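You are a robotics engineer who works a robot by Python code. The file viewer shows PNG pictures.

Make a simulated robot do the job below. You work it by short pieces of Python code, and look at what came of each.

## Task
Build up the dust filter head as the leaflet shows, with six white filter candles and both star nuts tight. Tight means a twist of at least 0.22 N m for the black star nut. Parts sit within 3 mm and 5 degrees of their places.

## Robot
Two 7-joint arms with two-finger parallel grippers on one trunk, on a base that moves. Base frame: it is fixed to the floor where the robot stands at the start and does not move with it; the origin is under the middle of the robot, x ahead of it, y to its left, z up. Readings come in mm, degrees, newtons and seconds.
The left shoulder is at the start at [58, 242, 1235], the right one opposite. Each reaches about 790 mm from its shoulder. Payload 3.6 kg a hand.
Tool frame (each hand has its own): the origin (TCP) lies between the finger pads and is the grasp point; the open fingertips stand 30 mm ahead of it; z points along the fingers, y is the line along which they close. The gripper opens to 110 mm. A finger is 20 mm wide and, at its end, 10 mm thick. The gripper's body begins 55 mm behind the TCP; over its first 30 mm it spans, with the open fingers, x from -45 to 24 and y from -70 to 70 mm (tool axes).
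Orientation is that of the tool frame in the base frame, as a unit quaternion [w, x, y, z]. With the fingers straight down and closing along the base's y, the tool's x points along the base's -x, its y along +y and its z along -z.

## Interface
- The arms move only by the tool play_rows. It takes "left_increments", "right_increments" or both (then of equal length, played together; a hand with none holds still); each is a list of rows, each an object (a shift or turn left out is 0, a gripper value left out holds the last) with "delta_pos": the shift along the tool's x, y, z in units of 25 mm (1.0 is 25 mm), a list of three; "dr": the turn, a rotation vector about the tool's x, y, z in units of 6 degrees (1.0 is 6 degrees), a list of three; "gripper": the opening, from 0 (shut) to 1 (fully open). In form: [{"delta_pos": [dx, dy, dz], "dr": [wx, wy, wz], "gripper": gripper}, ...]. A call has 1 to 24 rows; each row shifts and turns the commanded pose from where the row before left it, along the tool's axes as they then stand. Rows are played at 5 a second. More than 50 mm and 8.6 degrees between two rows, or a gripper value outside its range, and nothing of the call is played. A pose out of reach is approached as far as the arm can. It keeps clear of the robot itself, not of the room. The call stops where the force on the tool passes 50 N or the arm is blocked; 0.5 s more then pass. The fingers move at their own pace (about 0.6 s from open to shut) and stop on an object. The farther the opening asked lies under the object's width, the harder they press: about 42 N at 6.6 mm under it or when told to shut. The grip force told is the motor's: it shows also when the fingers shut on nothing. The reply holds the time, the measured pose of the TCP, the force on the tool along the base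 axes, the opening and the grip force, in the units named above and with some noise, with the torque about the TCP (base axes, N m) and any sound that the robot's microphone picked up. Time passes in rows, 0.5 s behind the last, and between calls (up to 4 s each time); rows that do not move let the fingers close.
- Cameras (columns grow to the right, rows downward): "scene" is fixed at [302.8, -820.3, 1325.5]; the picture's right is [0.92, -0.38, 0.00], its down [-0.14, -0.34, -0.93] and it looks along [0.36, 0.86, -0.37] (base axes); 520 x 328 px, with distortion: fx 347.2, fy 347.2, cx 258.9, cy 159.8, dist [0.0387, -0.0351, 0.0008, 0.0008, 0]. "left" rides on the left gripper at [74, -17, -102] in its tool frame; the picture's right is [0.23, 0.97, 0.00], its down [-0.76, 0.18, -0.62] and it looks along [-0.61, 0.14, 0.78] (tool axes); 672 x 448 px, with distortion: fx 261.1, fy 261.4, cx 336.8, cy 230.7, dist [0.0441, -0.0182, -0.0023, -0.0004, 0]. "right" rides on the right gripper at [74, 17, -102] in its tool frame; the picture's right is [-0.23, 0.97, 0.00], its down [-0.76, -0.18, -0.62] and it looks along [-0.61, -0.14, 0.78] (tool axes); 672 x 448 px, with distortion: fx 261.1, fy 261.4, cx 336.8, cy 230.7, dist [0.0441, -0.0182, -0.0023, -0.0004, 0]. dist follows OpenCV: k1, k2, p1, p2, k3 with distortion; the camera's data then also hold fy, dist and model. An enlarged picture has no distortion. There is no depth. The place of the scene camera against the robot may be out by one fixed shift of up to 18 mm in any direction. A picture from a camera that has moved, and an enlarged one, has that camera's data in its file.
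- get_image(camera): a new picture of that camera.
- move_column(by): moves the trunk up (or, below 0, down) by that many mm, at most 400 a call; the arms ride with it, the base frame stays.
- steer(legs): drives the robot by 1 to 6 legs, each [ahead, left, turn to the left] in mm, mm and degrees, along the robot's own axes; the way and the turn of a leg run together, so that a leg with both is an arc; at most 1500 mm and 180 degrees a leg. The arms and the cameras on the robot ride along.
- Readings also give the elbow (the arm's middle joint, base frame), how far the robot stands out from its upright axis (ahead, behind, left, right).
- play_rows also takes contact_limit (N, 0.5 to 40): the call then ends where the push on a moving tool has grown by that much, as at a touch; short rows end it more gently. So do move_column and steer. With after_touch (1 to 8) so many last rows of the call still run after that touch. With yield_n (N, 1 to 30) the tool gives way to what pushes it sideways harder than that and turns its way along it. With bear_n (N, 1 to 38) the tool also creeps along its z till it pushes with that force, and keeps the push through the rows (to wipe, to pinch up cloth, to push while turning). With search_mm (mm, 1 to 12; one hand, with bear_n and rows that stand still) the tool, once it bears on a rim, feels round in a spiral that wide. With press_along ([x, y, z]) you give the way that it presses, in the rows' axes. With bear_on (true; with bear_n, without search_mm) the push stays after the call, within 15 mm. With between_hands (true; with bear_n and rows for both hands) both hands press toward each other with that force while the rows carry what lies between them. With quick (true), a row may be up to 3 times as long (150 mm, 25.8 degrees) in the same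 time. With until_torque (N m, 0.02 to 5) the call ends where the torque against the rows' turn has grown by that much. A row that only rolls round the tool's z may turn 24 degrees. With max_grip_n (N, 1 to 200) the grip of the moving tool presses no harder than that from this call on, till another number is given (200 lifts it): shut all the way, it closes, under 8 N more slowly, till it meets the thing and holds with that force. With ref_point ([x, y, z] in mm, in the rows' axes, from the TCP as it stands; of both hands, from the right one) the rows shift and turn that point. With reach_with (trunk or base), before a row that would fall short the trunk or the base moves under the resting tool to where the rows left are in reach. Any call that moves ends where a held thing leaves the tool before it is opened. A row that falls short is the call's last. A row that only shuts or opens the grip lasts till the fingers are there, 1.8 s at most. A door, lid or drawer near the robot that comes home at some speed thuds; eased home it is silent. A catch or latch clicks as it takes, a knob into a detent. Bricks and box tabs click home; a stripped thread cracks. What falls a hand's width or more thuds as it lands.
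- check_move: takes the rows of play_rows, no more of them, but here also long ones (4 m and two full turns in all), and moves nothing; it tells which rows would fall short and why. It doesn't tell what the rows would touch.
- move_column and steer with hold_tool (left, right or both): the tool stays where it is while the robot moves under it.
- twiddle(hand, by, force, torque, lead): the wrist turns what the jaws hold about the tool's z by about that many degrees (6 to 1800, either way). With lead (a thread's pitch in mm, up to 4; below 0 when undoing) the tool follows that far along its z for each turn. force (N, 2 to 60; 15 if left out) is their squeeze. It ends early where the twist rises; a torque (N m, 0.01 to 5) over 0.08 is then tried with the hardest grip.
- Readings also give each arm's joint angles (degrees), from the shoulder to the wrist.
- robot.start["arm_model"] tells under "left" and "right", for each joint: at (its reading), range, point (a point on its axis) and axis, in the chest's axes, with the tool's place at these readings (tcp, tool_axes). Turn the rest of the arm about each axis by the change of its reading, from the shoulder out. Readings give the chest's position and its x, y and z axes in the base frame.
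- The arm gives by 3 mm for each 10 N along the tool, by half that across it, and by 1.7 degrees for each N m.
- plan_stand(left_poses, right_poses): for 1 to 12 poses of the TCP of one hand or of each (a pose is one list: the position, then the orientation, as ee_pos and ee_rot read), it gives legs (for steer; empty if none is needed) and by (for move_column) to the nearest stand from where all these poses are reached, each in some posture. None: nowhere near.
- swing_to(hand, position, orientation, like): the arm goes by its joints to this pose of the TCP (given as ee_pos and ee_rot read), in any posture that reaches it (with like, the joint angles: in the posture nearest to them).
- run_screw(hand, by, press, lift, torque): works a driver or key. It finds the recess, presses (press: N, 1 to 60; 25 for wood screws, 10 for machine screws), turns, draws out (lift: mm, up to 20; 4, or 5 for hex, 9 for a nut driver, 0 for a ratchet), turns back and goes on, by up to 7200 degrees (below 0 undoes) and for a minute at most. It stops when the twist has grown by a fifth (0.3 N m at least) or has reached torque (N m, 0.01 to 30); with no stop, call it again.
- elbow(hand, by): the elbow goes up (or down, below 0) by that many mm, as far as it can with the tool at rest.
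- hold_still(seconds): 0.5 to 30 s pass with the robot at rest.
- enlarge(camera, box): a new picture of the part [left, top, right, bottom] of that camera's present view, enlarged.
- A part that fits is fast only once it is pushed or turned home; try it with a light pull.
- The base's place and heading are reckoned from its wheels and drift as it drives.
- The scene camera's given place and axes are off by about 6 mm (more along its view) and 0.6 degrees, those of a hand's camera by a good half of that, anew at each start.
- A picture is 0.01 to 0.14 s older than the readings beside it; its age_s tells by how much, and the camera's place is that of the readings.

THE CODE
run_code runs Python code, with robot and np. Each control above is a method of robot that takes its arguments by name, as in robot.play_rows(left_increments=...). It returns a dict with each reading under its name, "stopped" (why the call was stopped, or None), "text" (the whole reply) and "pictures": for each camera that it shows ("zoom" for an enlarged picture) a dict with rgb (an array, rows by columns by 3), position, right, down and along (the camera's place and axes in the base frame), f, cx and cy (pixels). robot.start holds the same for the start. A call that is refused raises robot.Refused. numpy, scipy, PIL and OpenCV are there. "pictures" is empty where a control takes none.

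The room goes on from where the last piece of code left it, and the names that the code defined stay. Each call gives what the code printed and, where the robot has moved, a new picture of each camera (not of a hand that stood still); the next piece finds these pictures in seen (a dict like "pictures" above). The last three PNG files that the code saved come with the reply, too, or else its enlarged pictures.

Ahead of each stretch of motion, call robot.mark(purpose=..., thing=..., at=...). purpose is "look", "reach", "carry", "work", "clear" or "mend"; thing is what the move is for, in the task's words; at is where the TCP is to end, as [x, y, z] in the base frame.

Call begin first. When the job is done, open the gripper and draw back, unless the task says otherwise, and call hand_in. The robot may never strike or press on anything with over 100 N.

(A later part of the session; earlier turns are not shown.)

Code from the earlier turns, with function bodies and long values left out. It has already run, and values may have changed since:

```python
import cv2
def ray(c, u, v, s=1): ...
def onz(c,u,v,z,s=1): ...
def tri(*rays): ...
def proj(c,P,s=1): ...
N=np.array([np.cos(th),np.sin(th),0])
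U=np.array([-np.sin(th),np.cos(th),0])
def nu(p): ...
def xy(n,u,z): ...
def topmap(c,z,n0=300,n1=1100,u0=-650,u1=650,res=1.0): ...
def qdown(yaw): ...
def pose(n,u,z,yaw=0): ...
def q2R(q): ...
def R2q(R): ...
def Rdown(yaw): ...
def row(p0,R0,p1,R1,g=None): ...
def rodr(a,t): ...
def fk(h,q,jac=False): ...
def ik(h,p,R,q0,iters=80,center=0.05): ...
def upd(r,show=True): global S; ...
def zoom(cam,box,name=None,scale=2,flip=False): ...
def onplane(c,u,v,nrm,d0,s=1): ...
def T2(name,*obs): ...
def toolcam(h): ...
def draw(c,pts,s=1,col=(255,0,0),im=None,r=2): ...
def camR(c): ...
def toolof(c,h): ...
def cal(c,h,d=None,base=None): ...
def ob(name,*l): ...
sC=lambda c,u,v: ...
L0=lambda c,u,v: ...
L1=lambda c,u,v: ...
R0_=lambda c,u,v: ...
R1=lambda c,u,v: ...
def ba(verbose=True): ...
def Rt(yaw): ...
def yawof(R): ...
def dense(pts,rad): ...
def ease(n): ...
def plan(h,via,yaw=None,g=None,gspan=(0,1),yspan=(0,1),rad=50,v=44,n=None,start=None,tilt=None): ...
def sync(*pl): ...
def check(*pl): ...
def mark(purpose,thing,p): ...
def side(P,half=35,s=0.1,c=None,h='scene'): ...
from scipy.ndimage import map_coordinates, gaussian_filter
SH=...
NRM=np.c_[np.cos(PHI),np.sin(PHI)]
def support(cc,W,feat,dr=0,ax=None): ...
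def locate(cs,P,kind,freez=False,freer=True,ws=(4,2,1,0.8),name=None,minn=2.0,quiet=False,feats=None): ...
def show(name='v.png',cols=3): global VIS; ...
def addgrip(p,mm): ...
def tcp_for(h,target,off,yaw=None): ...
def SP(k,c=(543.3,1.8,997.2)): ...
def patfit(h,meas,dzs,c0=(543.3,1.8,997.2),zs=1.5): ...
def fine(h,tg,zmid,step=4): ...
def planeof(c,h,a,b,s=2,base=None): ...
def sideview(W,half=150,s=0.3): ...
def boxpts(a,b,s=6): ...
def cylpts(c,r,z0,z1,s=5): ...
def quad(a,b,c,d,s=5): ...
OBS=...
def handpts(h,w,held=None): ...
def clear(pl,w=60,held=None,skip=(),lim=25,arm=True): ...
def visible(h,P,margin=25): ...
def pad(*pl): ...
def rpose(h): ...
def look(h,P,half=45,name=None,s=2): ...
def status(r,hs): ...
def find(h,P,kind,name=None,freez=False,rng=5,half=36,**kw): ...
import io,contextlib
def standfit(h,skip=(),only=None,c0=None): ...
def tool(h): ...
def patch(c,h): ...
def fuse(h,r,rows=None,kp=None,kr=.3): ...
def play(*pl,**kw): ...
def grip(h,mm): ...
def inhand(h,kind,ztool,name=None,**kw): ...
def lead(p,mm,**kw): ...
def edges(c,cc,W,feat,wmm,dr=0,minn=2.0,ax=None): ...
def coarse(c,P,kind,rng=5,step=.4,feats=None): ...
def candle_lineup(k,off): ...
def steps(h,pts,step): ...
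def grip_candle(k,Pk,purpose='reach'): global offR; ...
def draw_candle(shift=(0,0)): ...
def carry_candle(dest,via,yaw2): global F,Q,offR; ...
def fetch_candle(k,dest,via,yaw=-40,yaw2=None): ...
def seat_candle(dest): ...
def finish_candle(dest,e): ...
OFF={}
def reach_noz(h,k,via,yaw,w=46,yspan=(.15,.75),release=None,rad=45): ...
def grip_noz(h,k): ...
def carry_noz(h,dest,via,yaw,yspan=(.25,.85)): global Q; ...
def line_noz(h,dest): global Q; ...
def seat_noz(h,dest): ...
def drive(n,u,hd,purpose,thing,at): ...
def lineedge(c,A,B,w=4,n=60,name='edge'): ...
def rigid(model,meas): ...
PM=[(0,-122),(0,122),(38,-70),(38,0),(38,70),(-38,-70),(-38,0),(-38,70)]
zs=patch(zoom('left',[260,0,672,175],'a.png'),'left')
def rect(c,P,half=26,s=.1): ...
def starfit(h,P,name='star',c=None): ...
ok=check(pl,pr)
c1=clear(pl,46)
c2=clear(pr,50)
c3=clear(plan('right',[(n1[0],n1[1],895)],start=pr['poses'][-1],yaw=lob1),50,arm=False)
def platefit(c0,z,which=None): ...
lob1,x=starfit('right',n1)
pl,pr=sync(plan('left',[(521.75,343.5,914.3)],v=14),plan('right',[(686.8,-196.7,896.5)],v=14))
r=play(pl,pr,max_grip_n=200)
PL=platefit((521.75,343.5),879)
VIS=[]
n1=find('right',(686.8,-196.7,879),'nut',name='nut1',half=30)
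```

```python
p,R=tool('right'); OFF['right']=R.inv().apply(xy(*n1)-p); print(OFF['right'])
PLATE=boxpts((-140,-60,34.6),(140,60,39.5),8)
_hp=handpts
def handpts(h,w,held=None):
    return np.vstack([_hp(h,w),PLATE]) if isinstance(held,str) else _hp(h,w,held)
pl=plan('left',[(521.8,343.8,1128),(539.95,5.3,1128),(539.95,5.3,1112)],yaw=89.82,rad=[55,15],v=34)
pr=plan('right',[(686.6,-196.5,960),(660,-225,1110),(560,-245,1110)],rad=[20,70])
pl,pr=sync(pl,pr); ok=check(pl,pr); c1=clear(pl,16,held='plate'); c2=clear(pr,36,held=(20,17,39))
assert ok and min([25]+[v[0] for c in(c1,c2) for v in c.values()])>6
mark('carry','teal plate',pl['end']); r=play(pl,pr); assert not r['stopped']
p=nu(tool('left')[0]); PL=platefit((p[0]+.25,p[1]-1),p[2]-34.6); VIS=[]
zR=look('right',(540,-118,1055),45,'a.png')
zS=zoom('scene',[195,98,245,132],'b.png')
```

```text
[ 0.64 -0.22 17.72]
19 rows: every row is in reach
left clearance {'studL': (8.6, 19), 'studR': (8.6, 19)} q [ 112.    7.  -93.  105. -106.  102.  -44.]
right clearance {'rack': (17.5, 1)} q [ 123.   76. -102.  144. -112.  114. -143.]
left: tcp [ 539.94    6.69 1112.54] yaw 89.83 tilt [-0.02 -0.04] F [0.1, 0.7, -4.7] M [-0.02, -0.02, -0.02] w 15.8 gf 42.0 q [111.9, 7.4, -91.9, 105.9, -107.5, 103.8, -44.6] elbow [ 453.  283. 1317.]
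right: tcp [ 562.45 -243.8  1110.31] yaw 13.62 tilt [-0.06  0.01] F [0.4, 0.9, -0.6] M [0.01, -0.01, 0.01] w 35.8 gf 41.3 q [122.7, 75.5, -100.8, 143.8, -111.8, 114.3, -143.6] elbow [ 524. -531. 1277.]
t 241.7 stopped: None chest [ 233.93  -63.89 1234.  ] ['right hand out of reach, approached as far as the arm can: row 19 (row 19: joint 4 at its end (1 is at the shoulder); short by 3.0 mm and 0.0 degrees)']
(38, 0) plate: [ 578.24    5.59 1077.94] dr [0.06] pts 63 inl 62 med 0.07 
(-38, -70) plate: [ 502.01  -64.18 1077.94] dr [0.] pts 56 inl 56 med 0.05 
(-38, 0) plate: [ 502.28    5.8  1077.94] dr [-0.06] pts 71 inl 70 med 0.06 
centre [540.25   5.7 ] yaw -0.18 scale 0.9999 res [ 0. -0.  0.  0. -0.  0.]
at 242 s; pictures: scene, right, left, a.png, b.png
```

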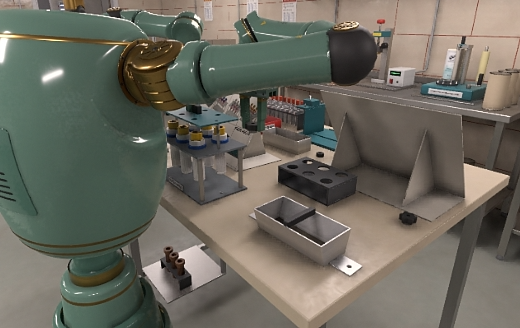

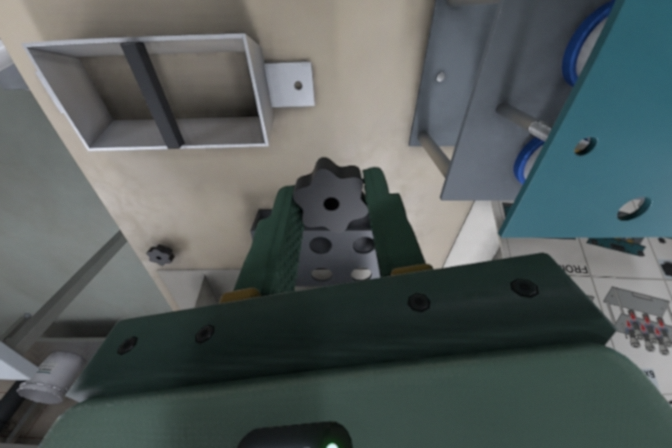

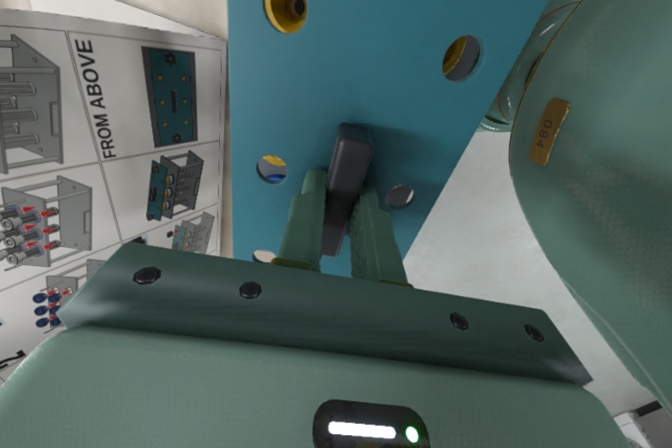

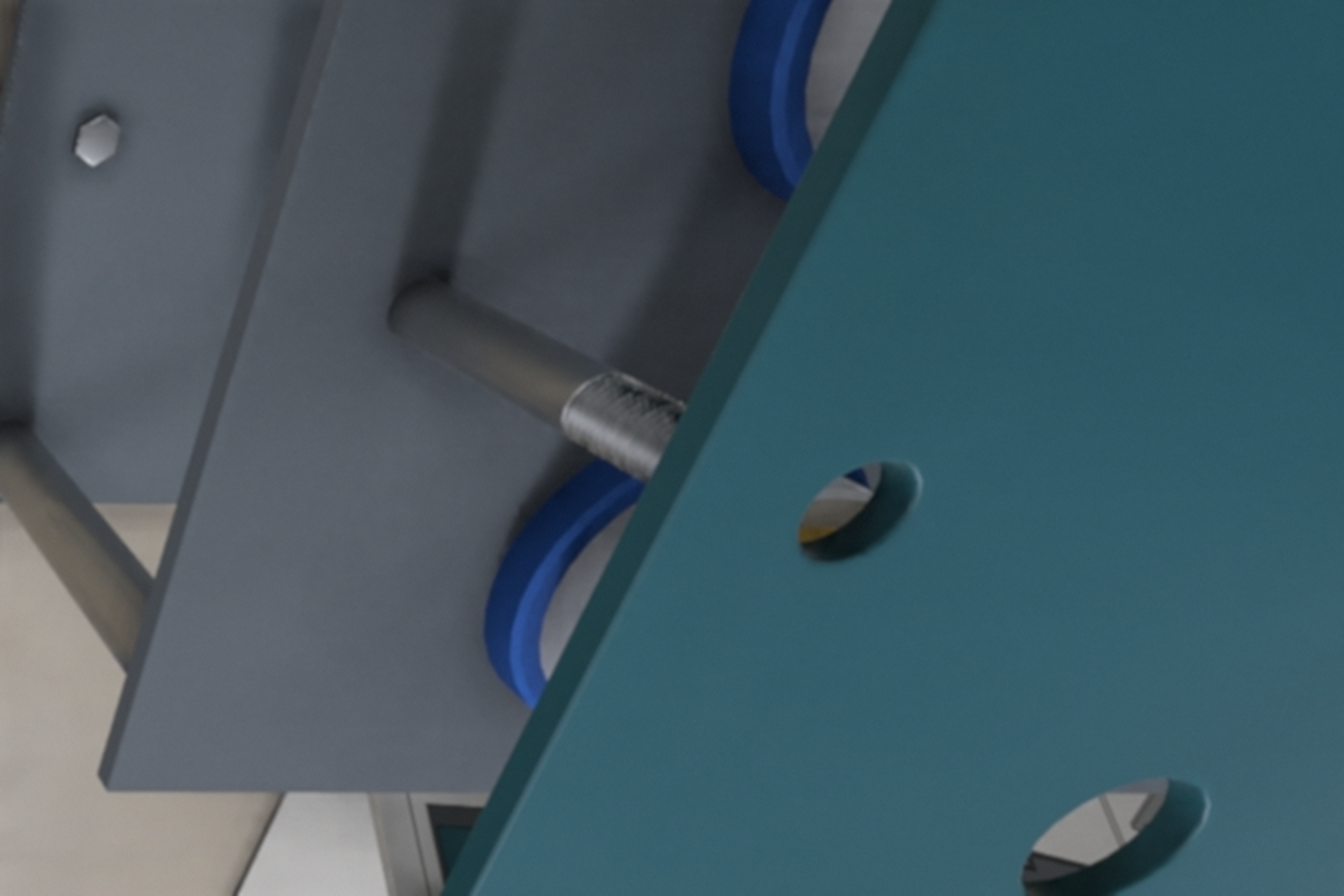

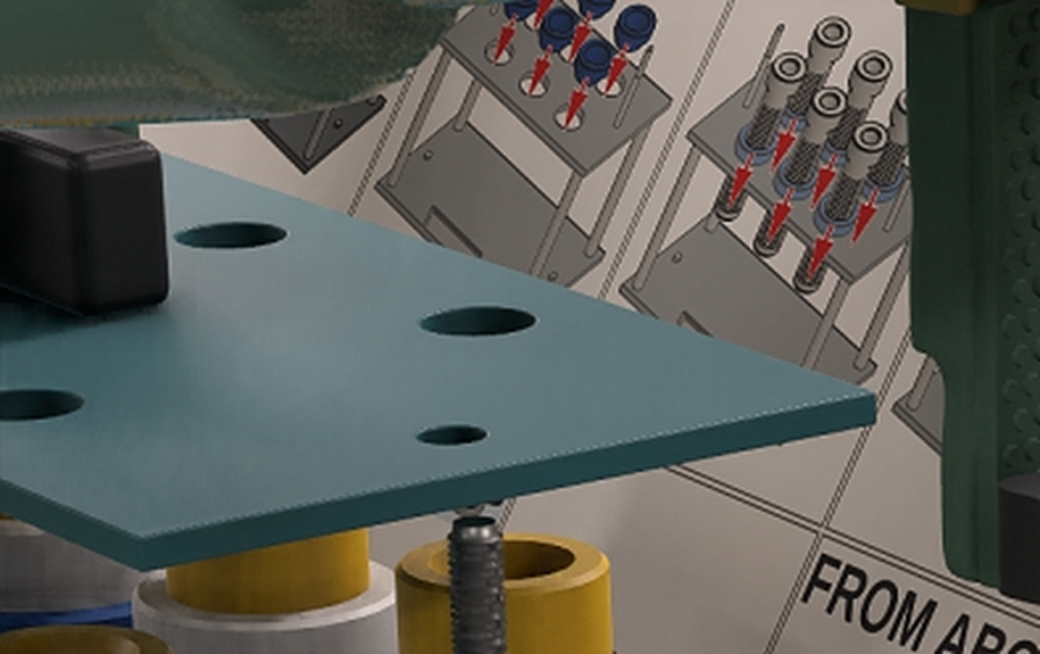

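```python
zS['h']='scene'; zS2=zoom('scene',[195,125,245,158],'b.png'); zS2['h']='scene'
def sub(c,P,feats,dirv=None,rng=4,name=None):
    global NRM
    cc=cal(c,c['h']); W=xy(*P)
    # keep only the arc that faces dirv (picture axes)
    keep=np.ones(72,bool) if dirv is None else NRM@(np.array(dirv)/np.linalg.norm(dirv))>-0.05
    if 'sm' not in c: c['sm']=gaussian_filter(c['rgb'].astype(np.float32),(1.2,1.2,0))
    gy,gx=np.gradient(c['sm'],axis=(0,1)); uv=support(cc,W,feats)[0][keep]; nr=NRM[keep]; k=cc['f']/((W-cc['position'])@cc['along'])
    g=np.arange(-rng*k,rng*k,.25); D=np.stack(np.meshgrid(g,g,indexing='ij'),-1).reshape(-1,2); Pp=uv[None]+D[:,None]
    v=np.sqrt(sum((map_coordinates(gx[...,j],[Pp[...,1],Pp[...,0]],order=1)*nr[:,0]+map_coordinates(gy[...,j],[Pp[...,1],Pp[...,0]],order=1)*nr[:,1])**2 for j in range(3)))
    d=D[(v/(v+3)).mean(1).argmax()]; ctr=proj(cc,W)[0]+d
    sc_=220/(k*9); A=np.array([[sc_,0,220-ctr[0]*sc_],[0,sc_,220-ctr[1]*sc_]]); im=cv2.warpAffine(c['rgb'],A,(440,440),flags=cv2.INTER_CUBIC); im=np.clip((im/255.)**.7*280,0,255).astype(np.uint8)
    for p in uv+d: cv2.circle(im,tuple(int(v) for v in np.round((A@np.r_[p,1])*16)),14,(255,0,0),-1,cv2.LINE_AA,4)
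    VIS.append(im); return ray(cc,*ctr)
csS=cal(zS,'scene'); ccR=cal(zR,'right')
H0=nu(onz(ccR,859,511,1077.9,2)); B0_=nu(onz(ccR,420,310,997.3,2)); print(H0,B0_)
hR=sub(zR,H0,[(0,4.8)],rng=2); bR=sub(zR,B0_,[(0,4)],dirv=(-.87,-.5),rng=2)
hS=sub(zS,nu(onz(csS,453,435,1077.9,2)),[(0,4.8)],rng=2)
print(proj(cal(zS2,'scene'),xy(*B0_),2)); 
bS=sub(zS2,B0_,[(0,4)],dirv=(0,1),rng=6)
H,e1=tri(hR,hS); B,e2=tri(bR,bS); print('hole',nu(H),e1,'base',nu(B),e2,'diff',nu(H-B))
show(cols=4)
```

```text
[ 537.96 -116.87 1077.9 ] [ 540.39 -117.52  997.3 ]
[[477.4  457.18]]
hole [ 540.1  -115.07 1074.82] [1.2, 1.2] base [ 541.51 -117.8   995.25] [1.3, 1.3] diff [-1.41  2.73 79.57]
at 242 s; pictures: b.png, v.png
```

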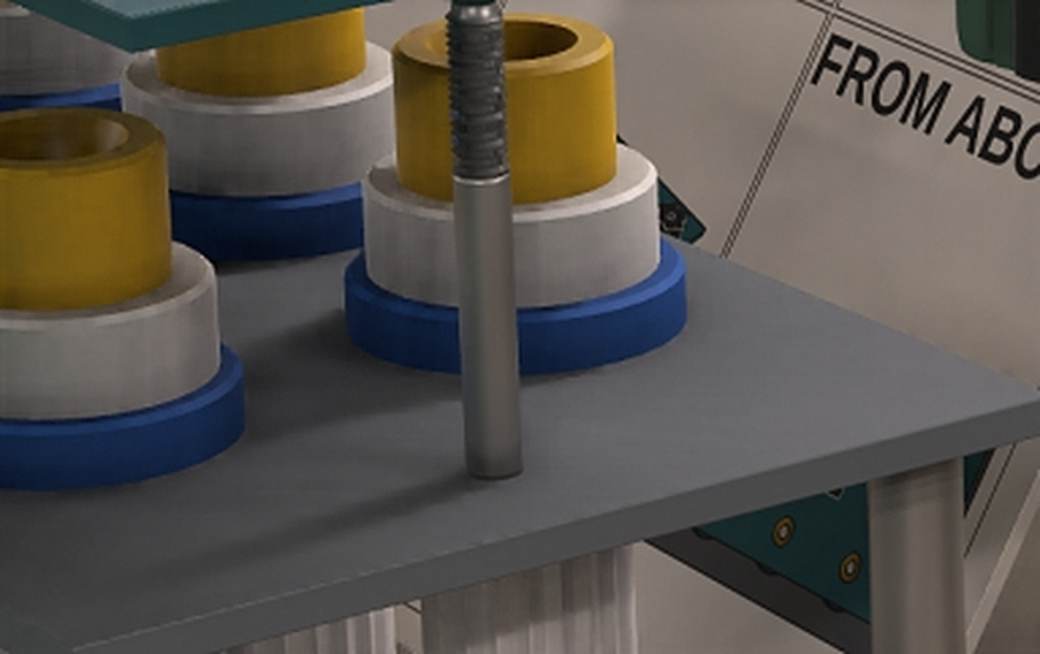

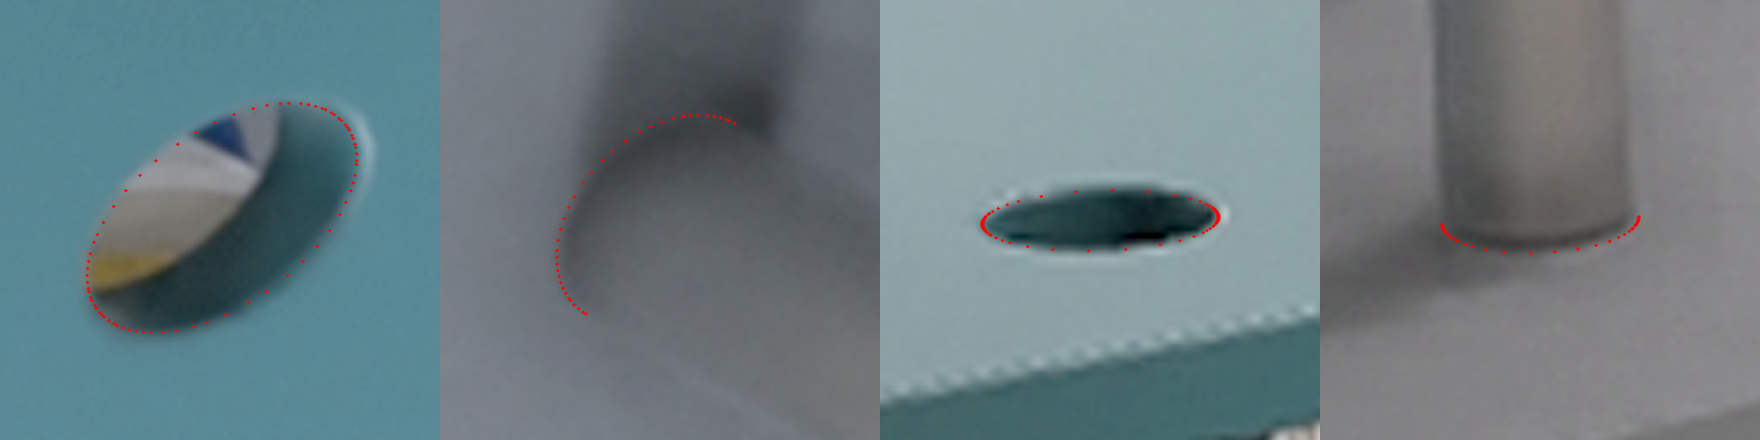

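```python
p=nu(tool('left')[0]); a=p+[1.7,-2.4,0]
pl=steps('left',[a-[0,0,2],(a[0],a[1],1079.5)],[4,3.2])
mark('carry','teal plate',pl['end']); r=play(pl,contact_limit=4)
zR2=look('right',(540,-118,1050),45,'a.png')
zoom('scene',[195,105,245,139],'b.png');
```

```text
left: tcp [ 540.99    3.98 1080.67] yaw 89.84 tilt [ 0.01 -0.09] F [0.2, 0.3, -4.7] M [-0.01, 0.02, 0.01] w 15.8 gf 41.9 q [108.7, 6.6, -94.5, 106.4, -110.1, 100.8, -42.3] elbow [ 456.  282. 1298.]
t 244.7 stopped: stopped in row 11 (left hand): the force on the tool changed by as much as was asked; the commanded pose now lies on the row's line, as far along as the tool got chest [ 233.83  -63.86 1234.  ] []
at 245 s; pictures: scene, left, a.png, b.png
```

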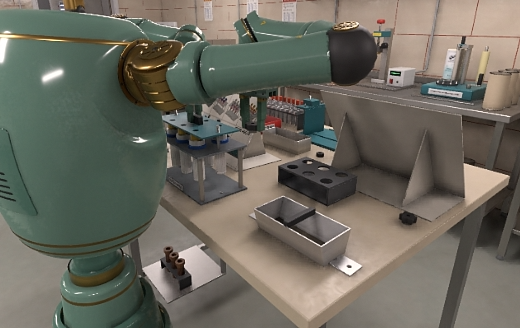

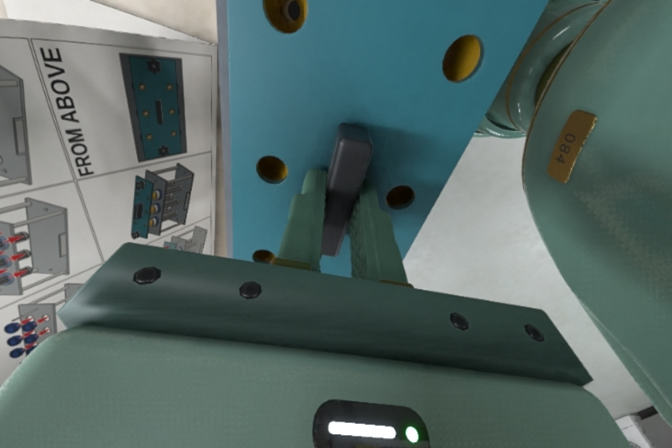

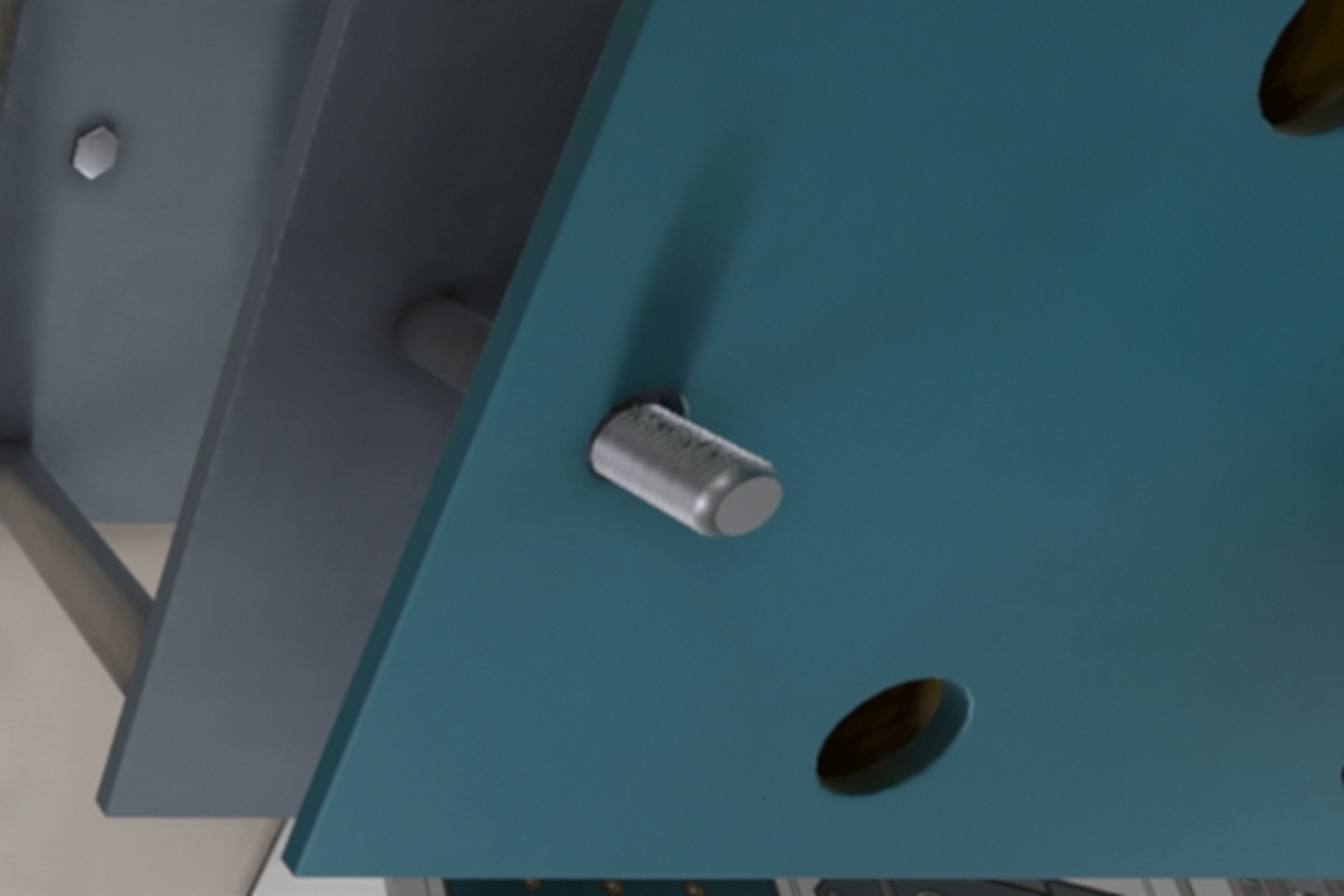

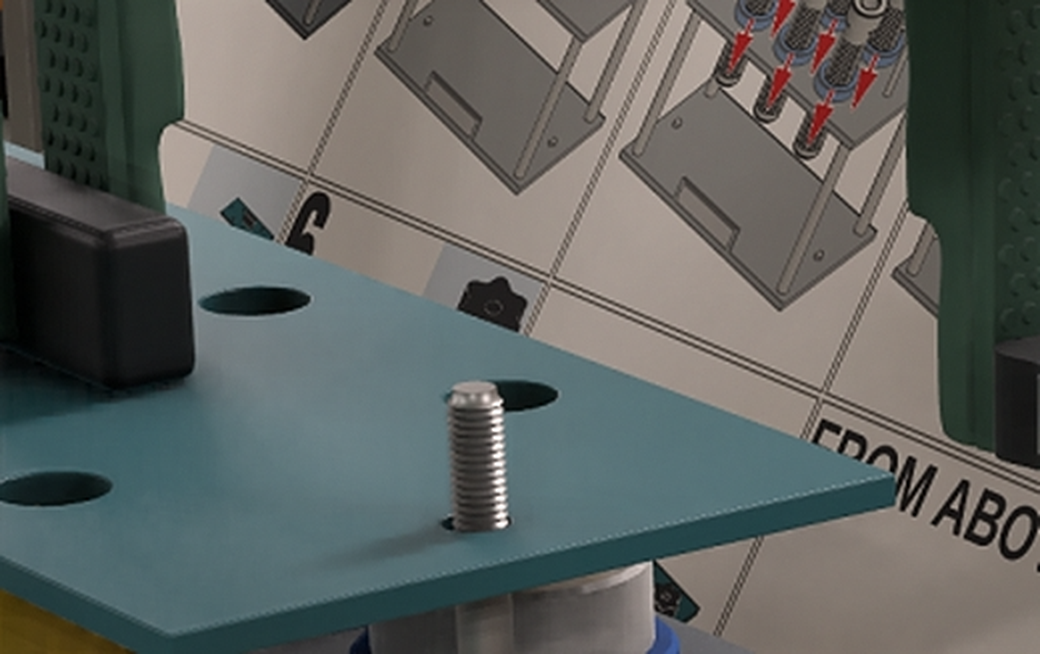

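```python
OBS['plateOn']=np.vstack([boxpts((481,-137,1041),(601,143,1046)),boxpts((533,-28,1046),(549,34,1070))])
p=nu(tool('left')[0])
pl=plan('left',[(p[0],p[1],1150),(450,330,1170)],rad=40)
pr=plan('right',[(572,-200,1165),(541.3,-117.5,1165)],rad=40,v=20)
pl,pr=sync(pl,pr); ok=check(pl,pr); c1=clear(pl,34); c2=clear(pr,36,held=(20,17,39))
assert ok and min([25]+[v[0] for v in c2.values()])>8
pl=lead(pl,34); pr['rows']=[{'delta_pos':[0,0,0]}]+pr['rows']
mark('carry','black star nut',pr['end']); r=play(pl,pr); assert not r['stopped']
def nut_inhand(h='right',z=17.7):
    p,R=tool(h); P=nu(p+R.apply([0,0,z])); c=look(h,P,32); Q=locate(c,coarse(c,P,'nut',4,.25),'nut',ws=(.6,.4),quiet=True); VIS.pop()
    lob,x=starfit(h,Q,c=c); o=nu(cal(c,h)['position']); Q=o+(Q-o)*20.0/(x[3]+x[4])
    off=R.inv().apply(xy(*Q)-p); print('nut top',Q,'offset',off); return off
OFF['right']=nut_inhand()
SH['stud']=[[(0,2.9)]]
sR=find('right',(540.5,-117.5,1064.5),'stud',name='studR',rng=5,half=16)
for a,b in[(-38,-70),(38,-70),(38,0)]:
    P=(541+a,3.5+b,1046)
    if visible('right',P): find('right',P,'pbig',rng=5,half=20)
look('right',(540.5,-117.5,1064),35,'a.png'); show()
```

```text
12 rows: every row is in reach
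left clearance {'nBM': (10.8, 1), 'nFM': (10.8, 1), 'plateOn': (6.3, 1)} q [ 131.   66. -105.  121. -110.  120.  -96.]
right clearance {} q [ 124.   45.  -92.  133.  -99.  109. -121.]
left: tcp [ 449.33  330.83 1169.06] yaw 89.83 tilt [0.1  0.04] F [0.3, 0.4, -0.1] M [-0.04, -0.02, -0.03] w 33.5 gf 0.1 q [130.0, 66.6, -103.8, 121.8, -110.9, 120.6, -96.1] elbow [ 198.  474. 1310.]
right: tcp [ 541.97 -117.49 1164.53] yaw 13.61 tilt [-0.06  0.02] F [-0.3, 0.5, -0.5] M [0.02, -0.02, 0.01] w 35.8 gf 41.5 q [121.1, 44.8, -88.8, 132.9, -100.6, 111.5, -121.6] elbow [ 606. -398. 1335.]
t 248.0 stopped: None chest [ 233.64  -63.8  1234.  ] []
star shift [-0.08 -0.06] lobe at 13.7 r [17.57  2.42]
nut top [ 541.43 -117.83 1146.77] offset [ 0.59 -0.22 17.76]
studR: [ 541.38 -119.15 1064.5 ] dr [0.08] pts 72 inl 72 med 0.01
pbig: [ 502.71  -68.03 1046.  ] dr [-0.01] pts 50 inl 50 med 0.06
pbig: [ 578.36  -68.38 1046.  ] dr [0.17] pts 36 inl 36 med 0.04
pbig: [ 578.48    1.24 1046.  ] dr [0.02] pts 65 inl 65 med 0.04
at 248 s; pictures: scene, right, left, a.png, v.png
```

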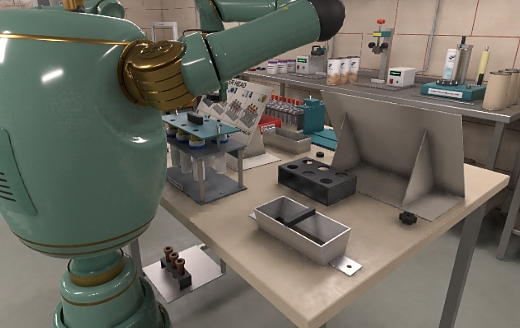

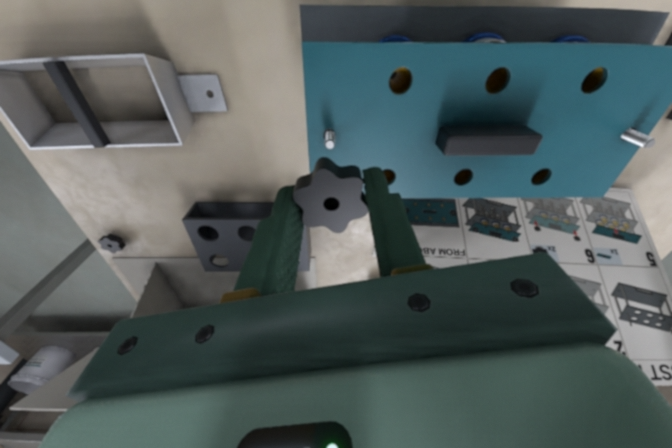

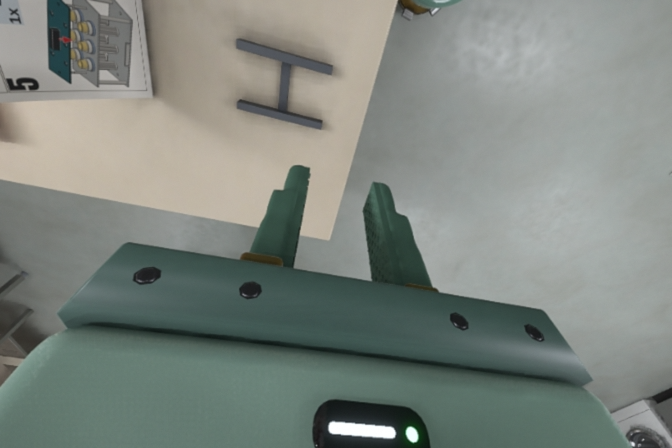

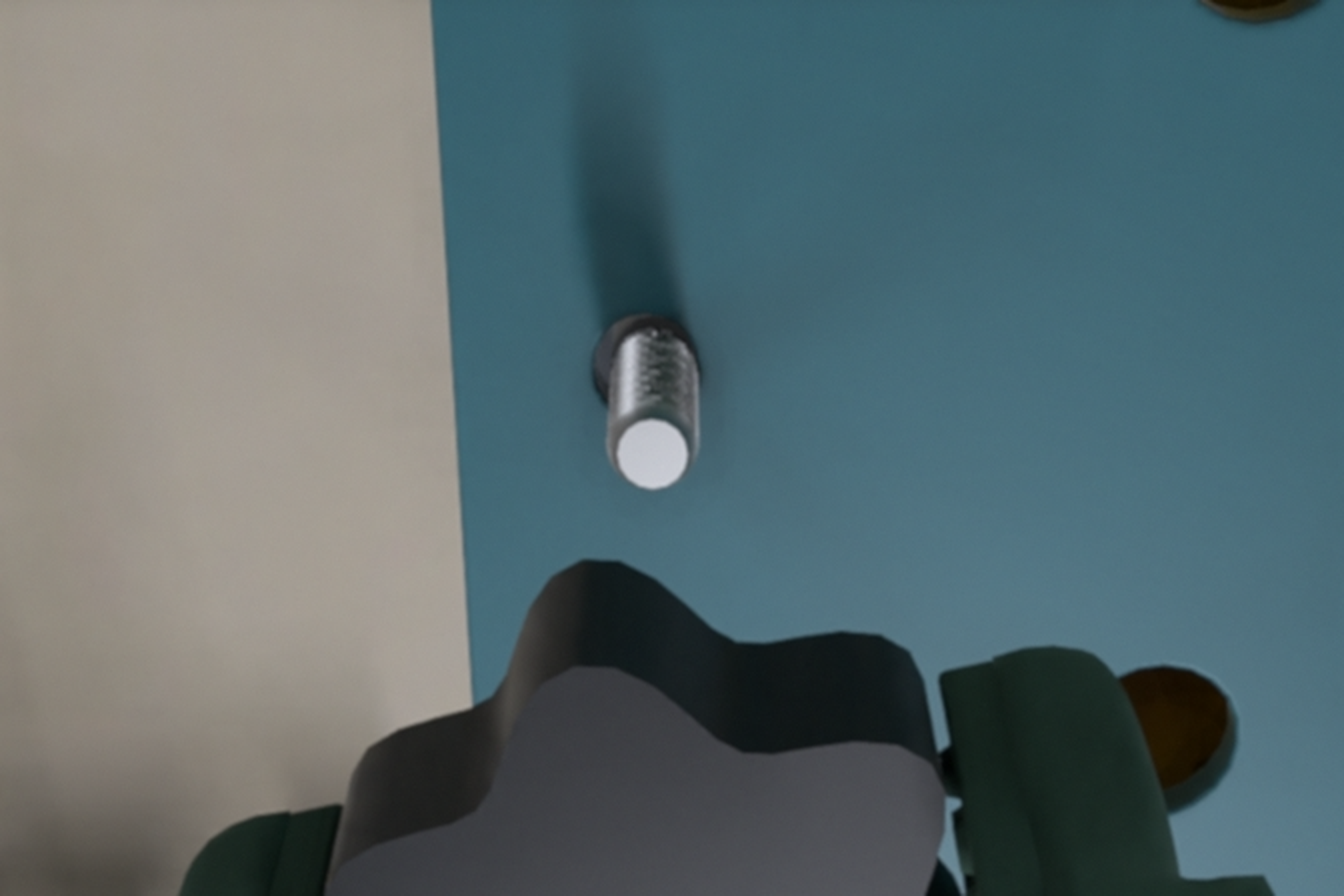

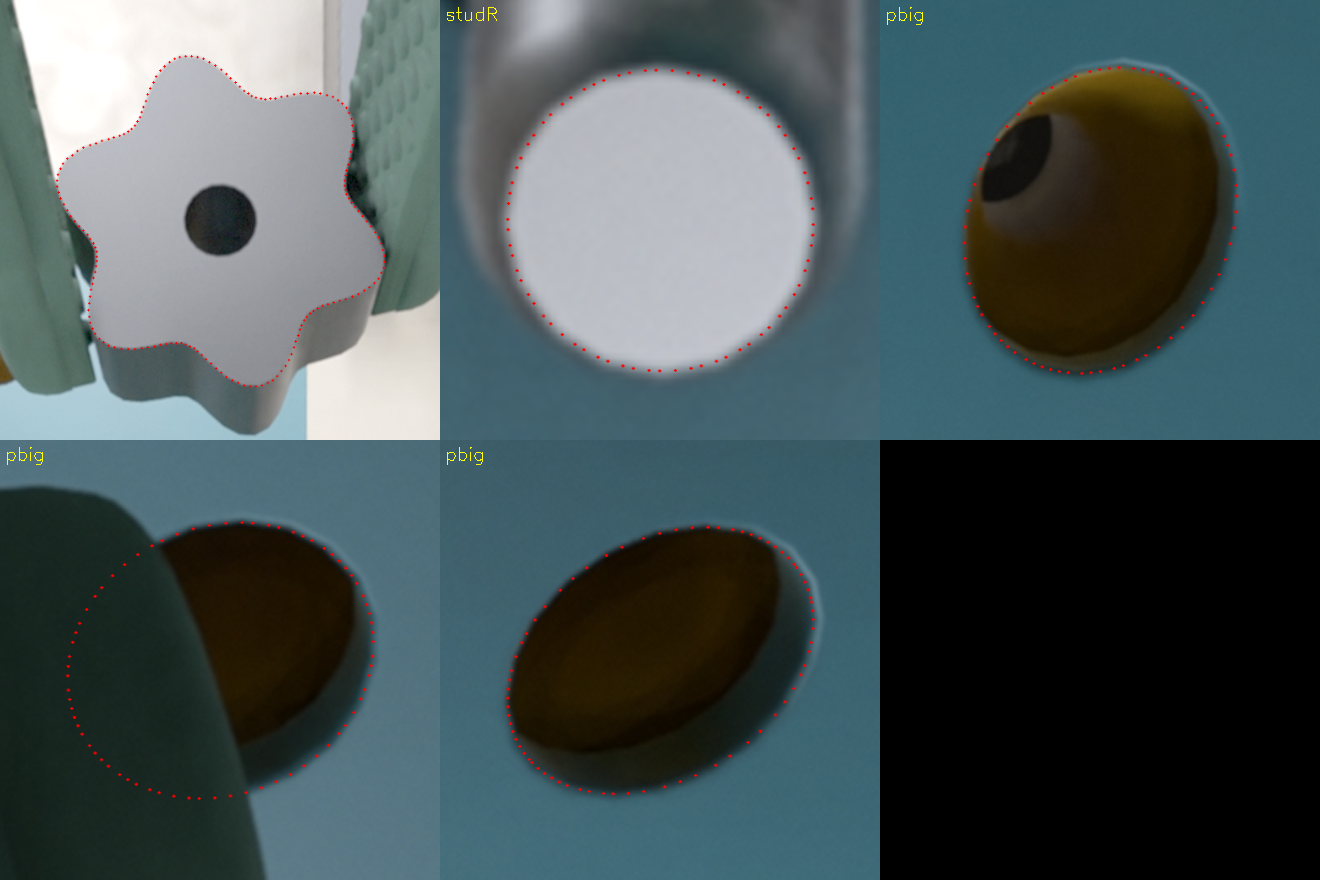

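```python
tg=tcp_for('right',(541.65,-119.15,1063.7+5+21.5),OFF['right'])
pr=plan('right',[tg],v=18)
mark('carry','black star nut',pr['end']); r=play(pr)
OFF['right']=nut_inhand(); VIS=[]
hb=[find('right',(540.5+a,1.8+b,1045),'pbig',rng=3,half=20) for a,b in[(-38,-70),(38,0),(-38,0)]]; VIS=[]
zN=zoom('scene',[195,100,245,134],'b.png'); zN['h']='scene'
look('right',(540.5,-117.5,1064),35,'a.png');
```

```text
right: tcp [ 541.96 -119.05 1108.28] yaw 13.57 tilt [-0.06  0.  ] F [0.2, 0.3, 0.3] M [0.03, 0.02, 0.02] w 35.8 gf 42.0 q [114.1, 45.6, -93.4, 137.2, -107.8, 105.5, -116.4] elbow [ 615. -400. 1309.]
t 249.6 stopped: None chest [ 233.57  -63.67 1234.  ] []
star shift [-0.07 -0.04] lobe at 13.7 r [17.58  2.42]
nut top [ 541.4  -119.39 1090.57] offset [ 0.62 -0.22 17.71]
pbig: [ 503.35  -67.35 1045.  ] dr [0.1] pts 48 inl 48 med 0.07
pbig: [ 579.47    2.21 1045.  ] dr [0.08] pts 63 inl 63 med 0.05
pbig: [ 503.53    2.62 1045.  ] dr [0.06] pts 63 inl 63 med 0.05
at 250 s; pictures: scene, right, b.png, a.png
```

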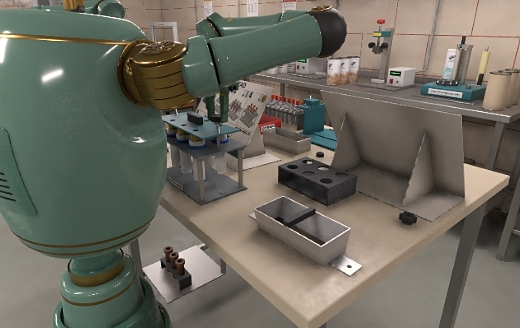

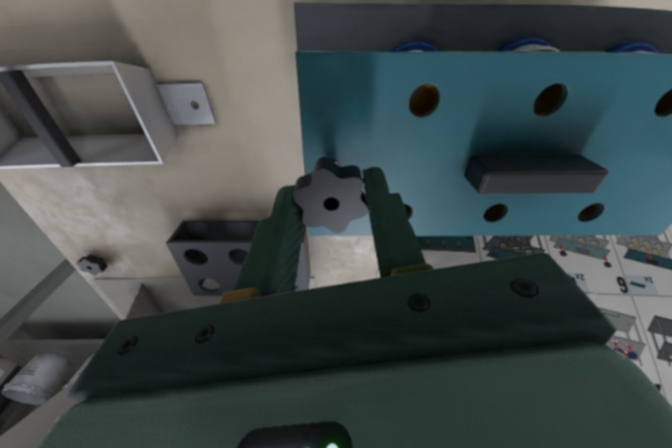

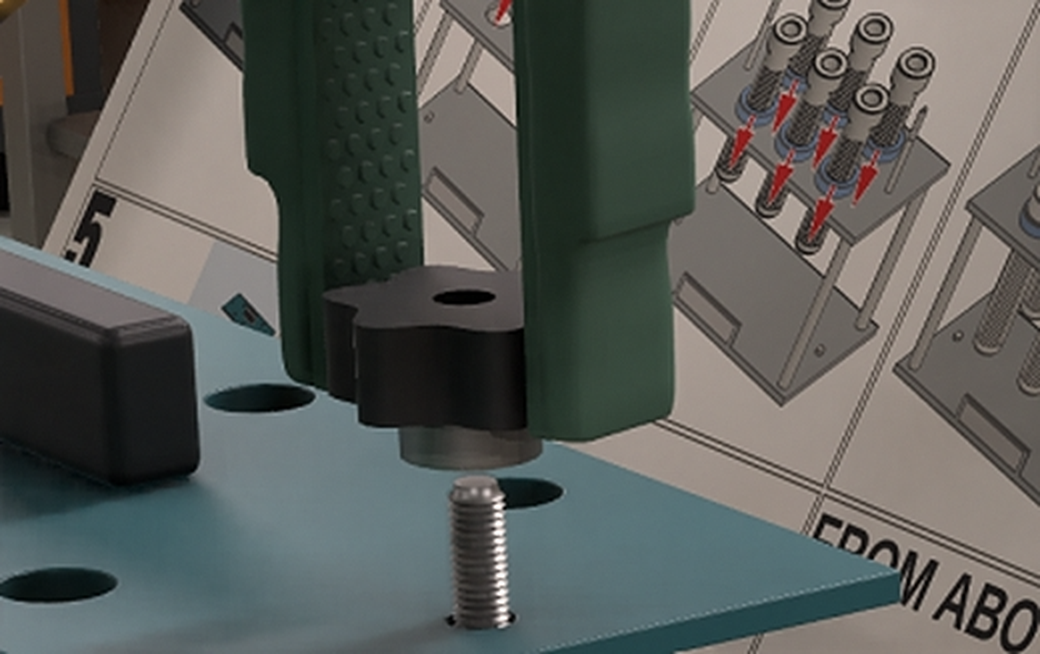

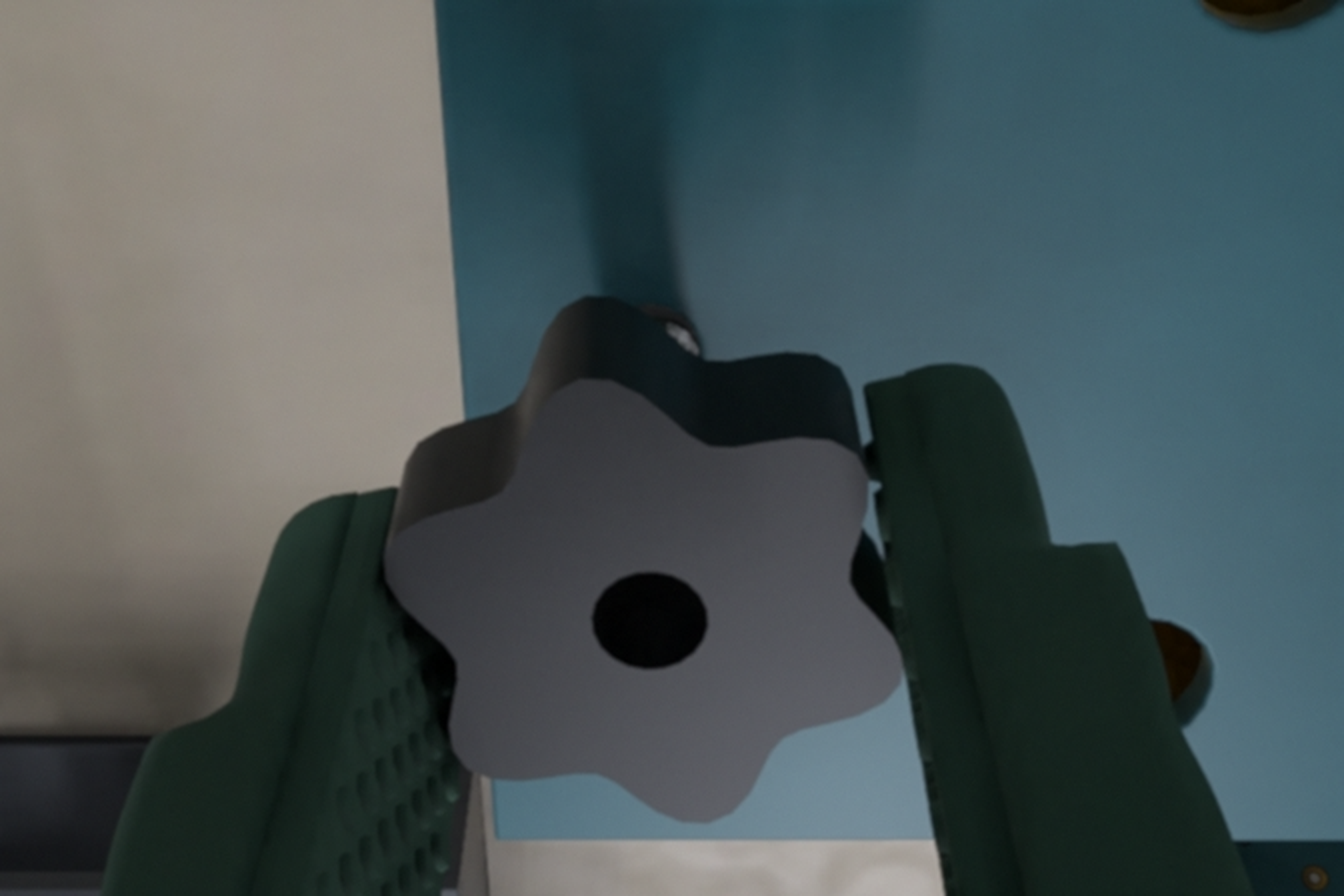

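```python
p=nu(tool('right')[0]); a=p+[.75,.55,0]
pr=steps('right',[a-[0,0,1.5],a-[0,0,11]],[2,1.6])
mark('carry','black star nut',pr['end']); r=play(pr,contact_limit=4)
zN=zoom('scene',[195,100,245,134],'b.png');
```

```text
right: tcp [ 542.95 -118.4  1097.31] yaw 13.61 tilt [-0.04  0.01] F [-1.1, -1.4, 0.3] M [-0.04, 0.06, 0.0] w 35.8 gf 41.5 q [112.8, 45.5, -94.5, 137.3, -109.5, 104.4, -115.8] elbow [ 616. -399. 1299.]
t 251.3 stopped: None chest [ 233.48  -63.65 1234.5 ] []
at 251 s; pictures: scene, right, b.png
```

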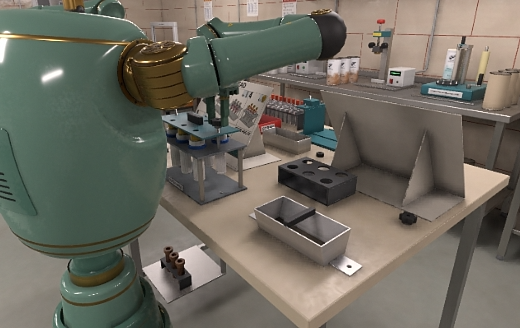

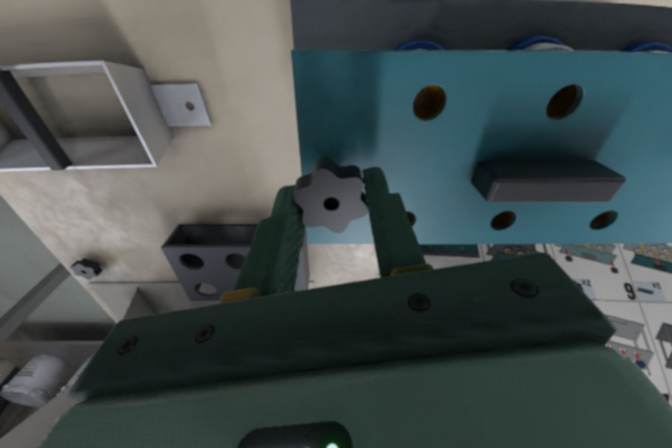

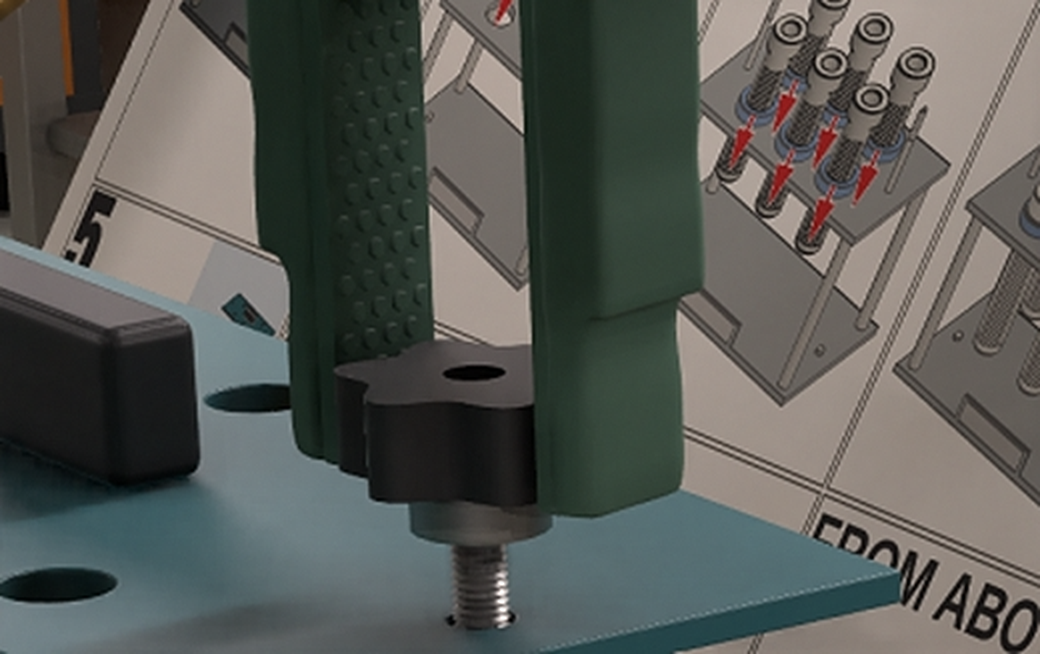

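```python
p=nu(tool('right')[0]); a=p+[-.25,-.2,0]
pr=steps('right',[a-[0,0,1.5],a-[0,0,12]],[2,1.6])
mark('carry','black star nut',pr['end']); r=play(pr,contact_limit=4)
zN=zoom('scene',[195,103,245,137],'b.png');
```

```text
right: tcp [ 542.72 -118.56 1090.08] yaw 13.61 tilt [-0.13  0.04] F [-0.6, -0.8, 1.3] M [0.01, 0.03, 0.0] w 35.8 gf 41.6 q [111.8, 45.5, -95.2, 137.8, -110.6, 103.6, -115.1] elbow [ 618. -397. 1294.]
t 253.3 stopped: stopped in row 7 (right hand): the force on the tool changed by as much as was asked; the commanded pose now lies on the row's line, as far along as the tool got chest [ 233.48  -63.65 1234.5 ] []
at 253 s; pictures: scene, right, b.png
```

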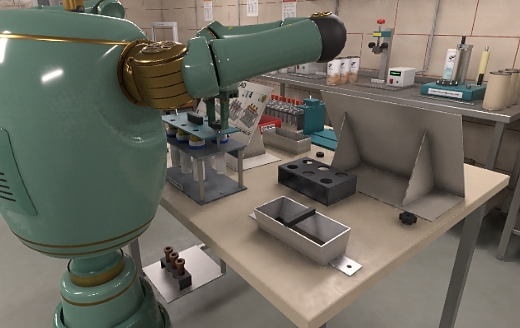

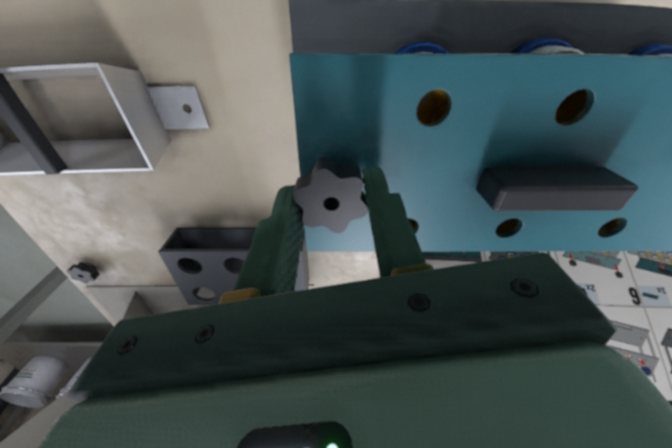

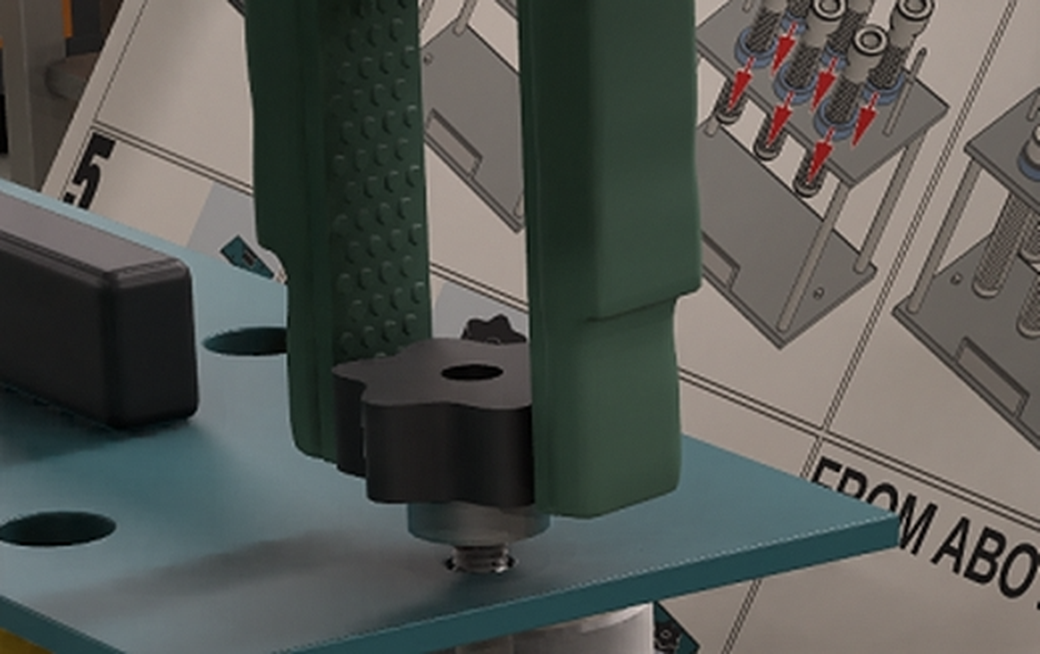

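```python
import inspect
zoom('scene',[195,103,245,137],'z1.png')
```

```text
at 253 s; pictures: z1.png
```

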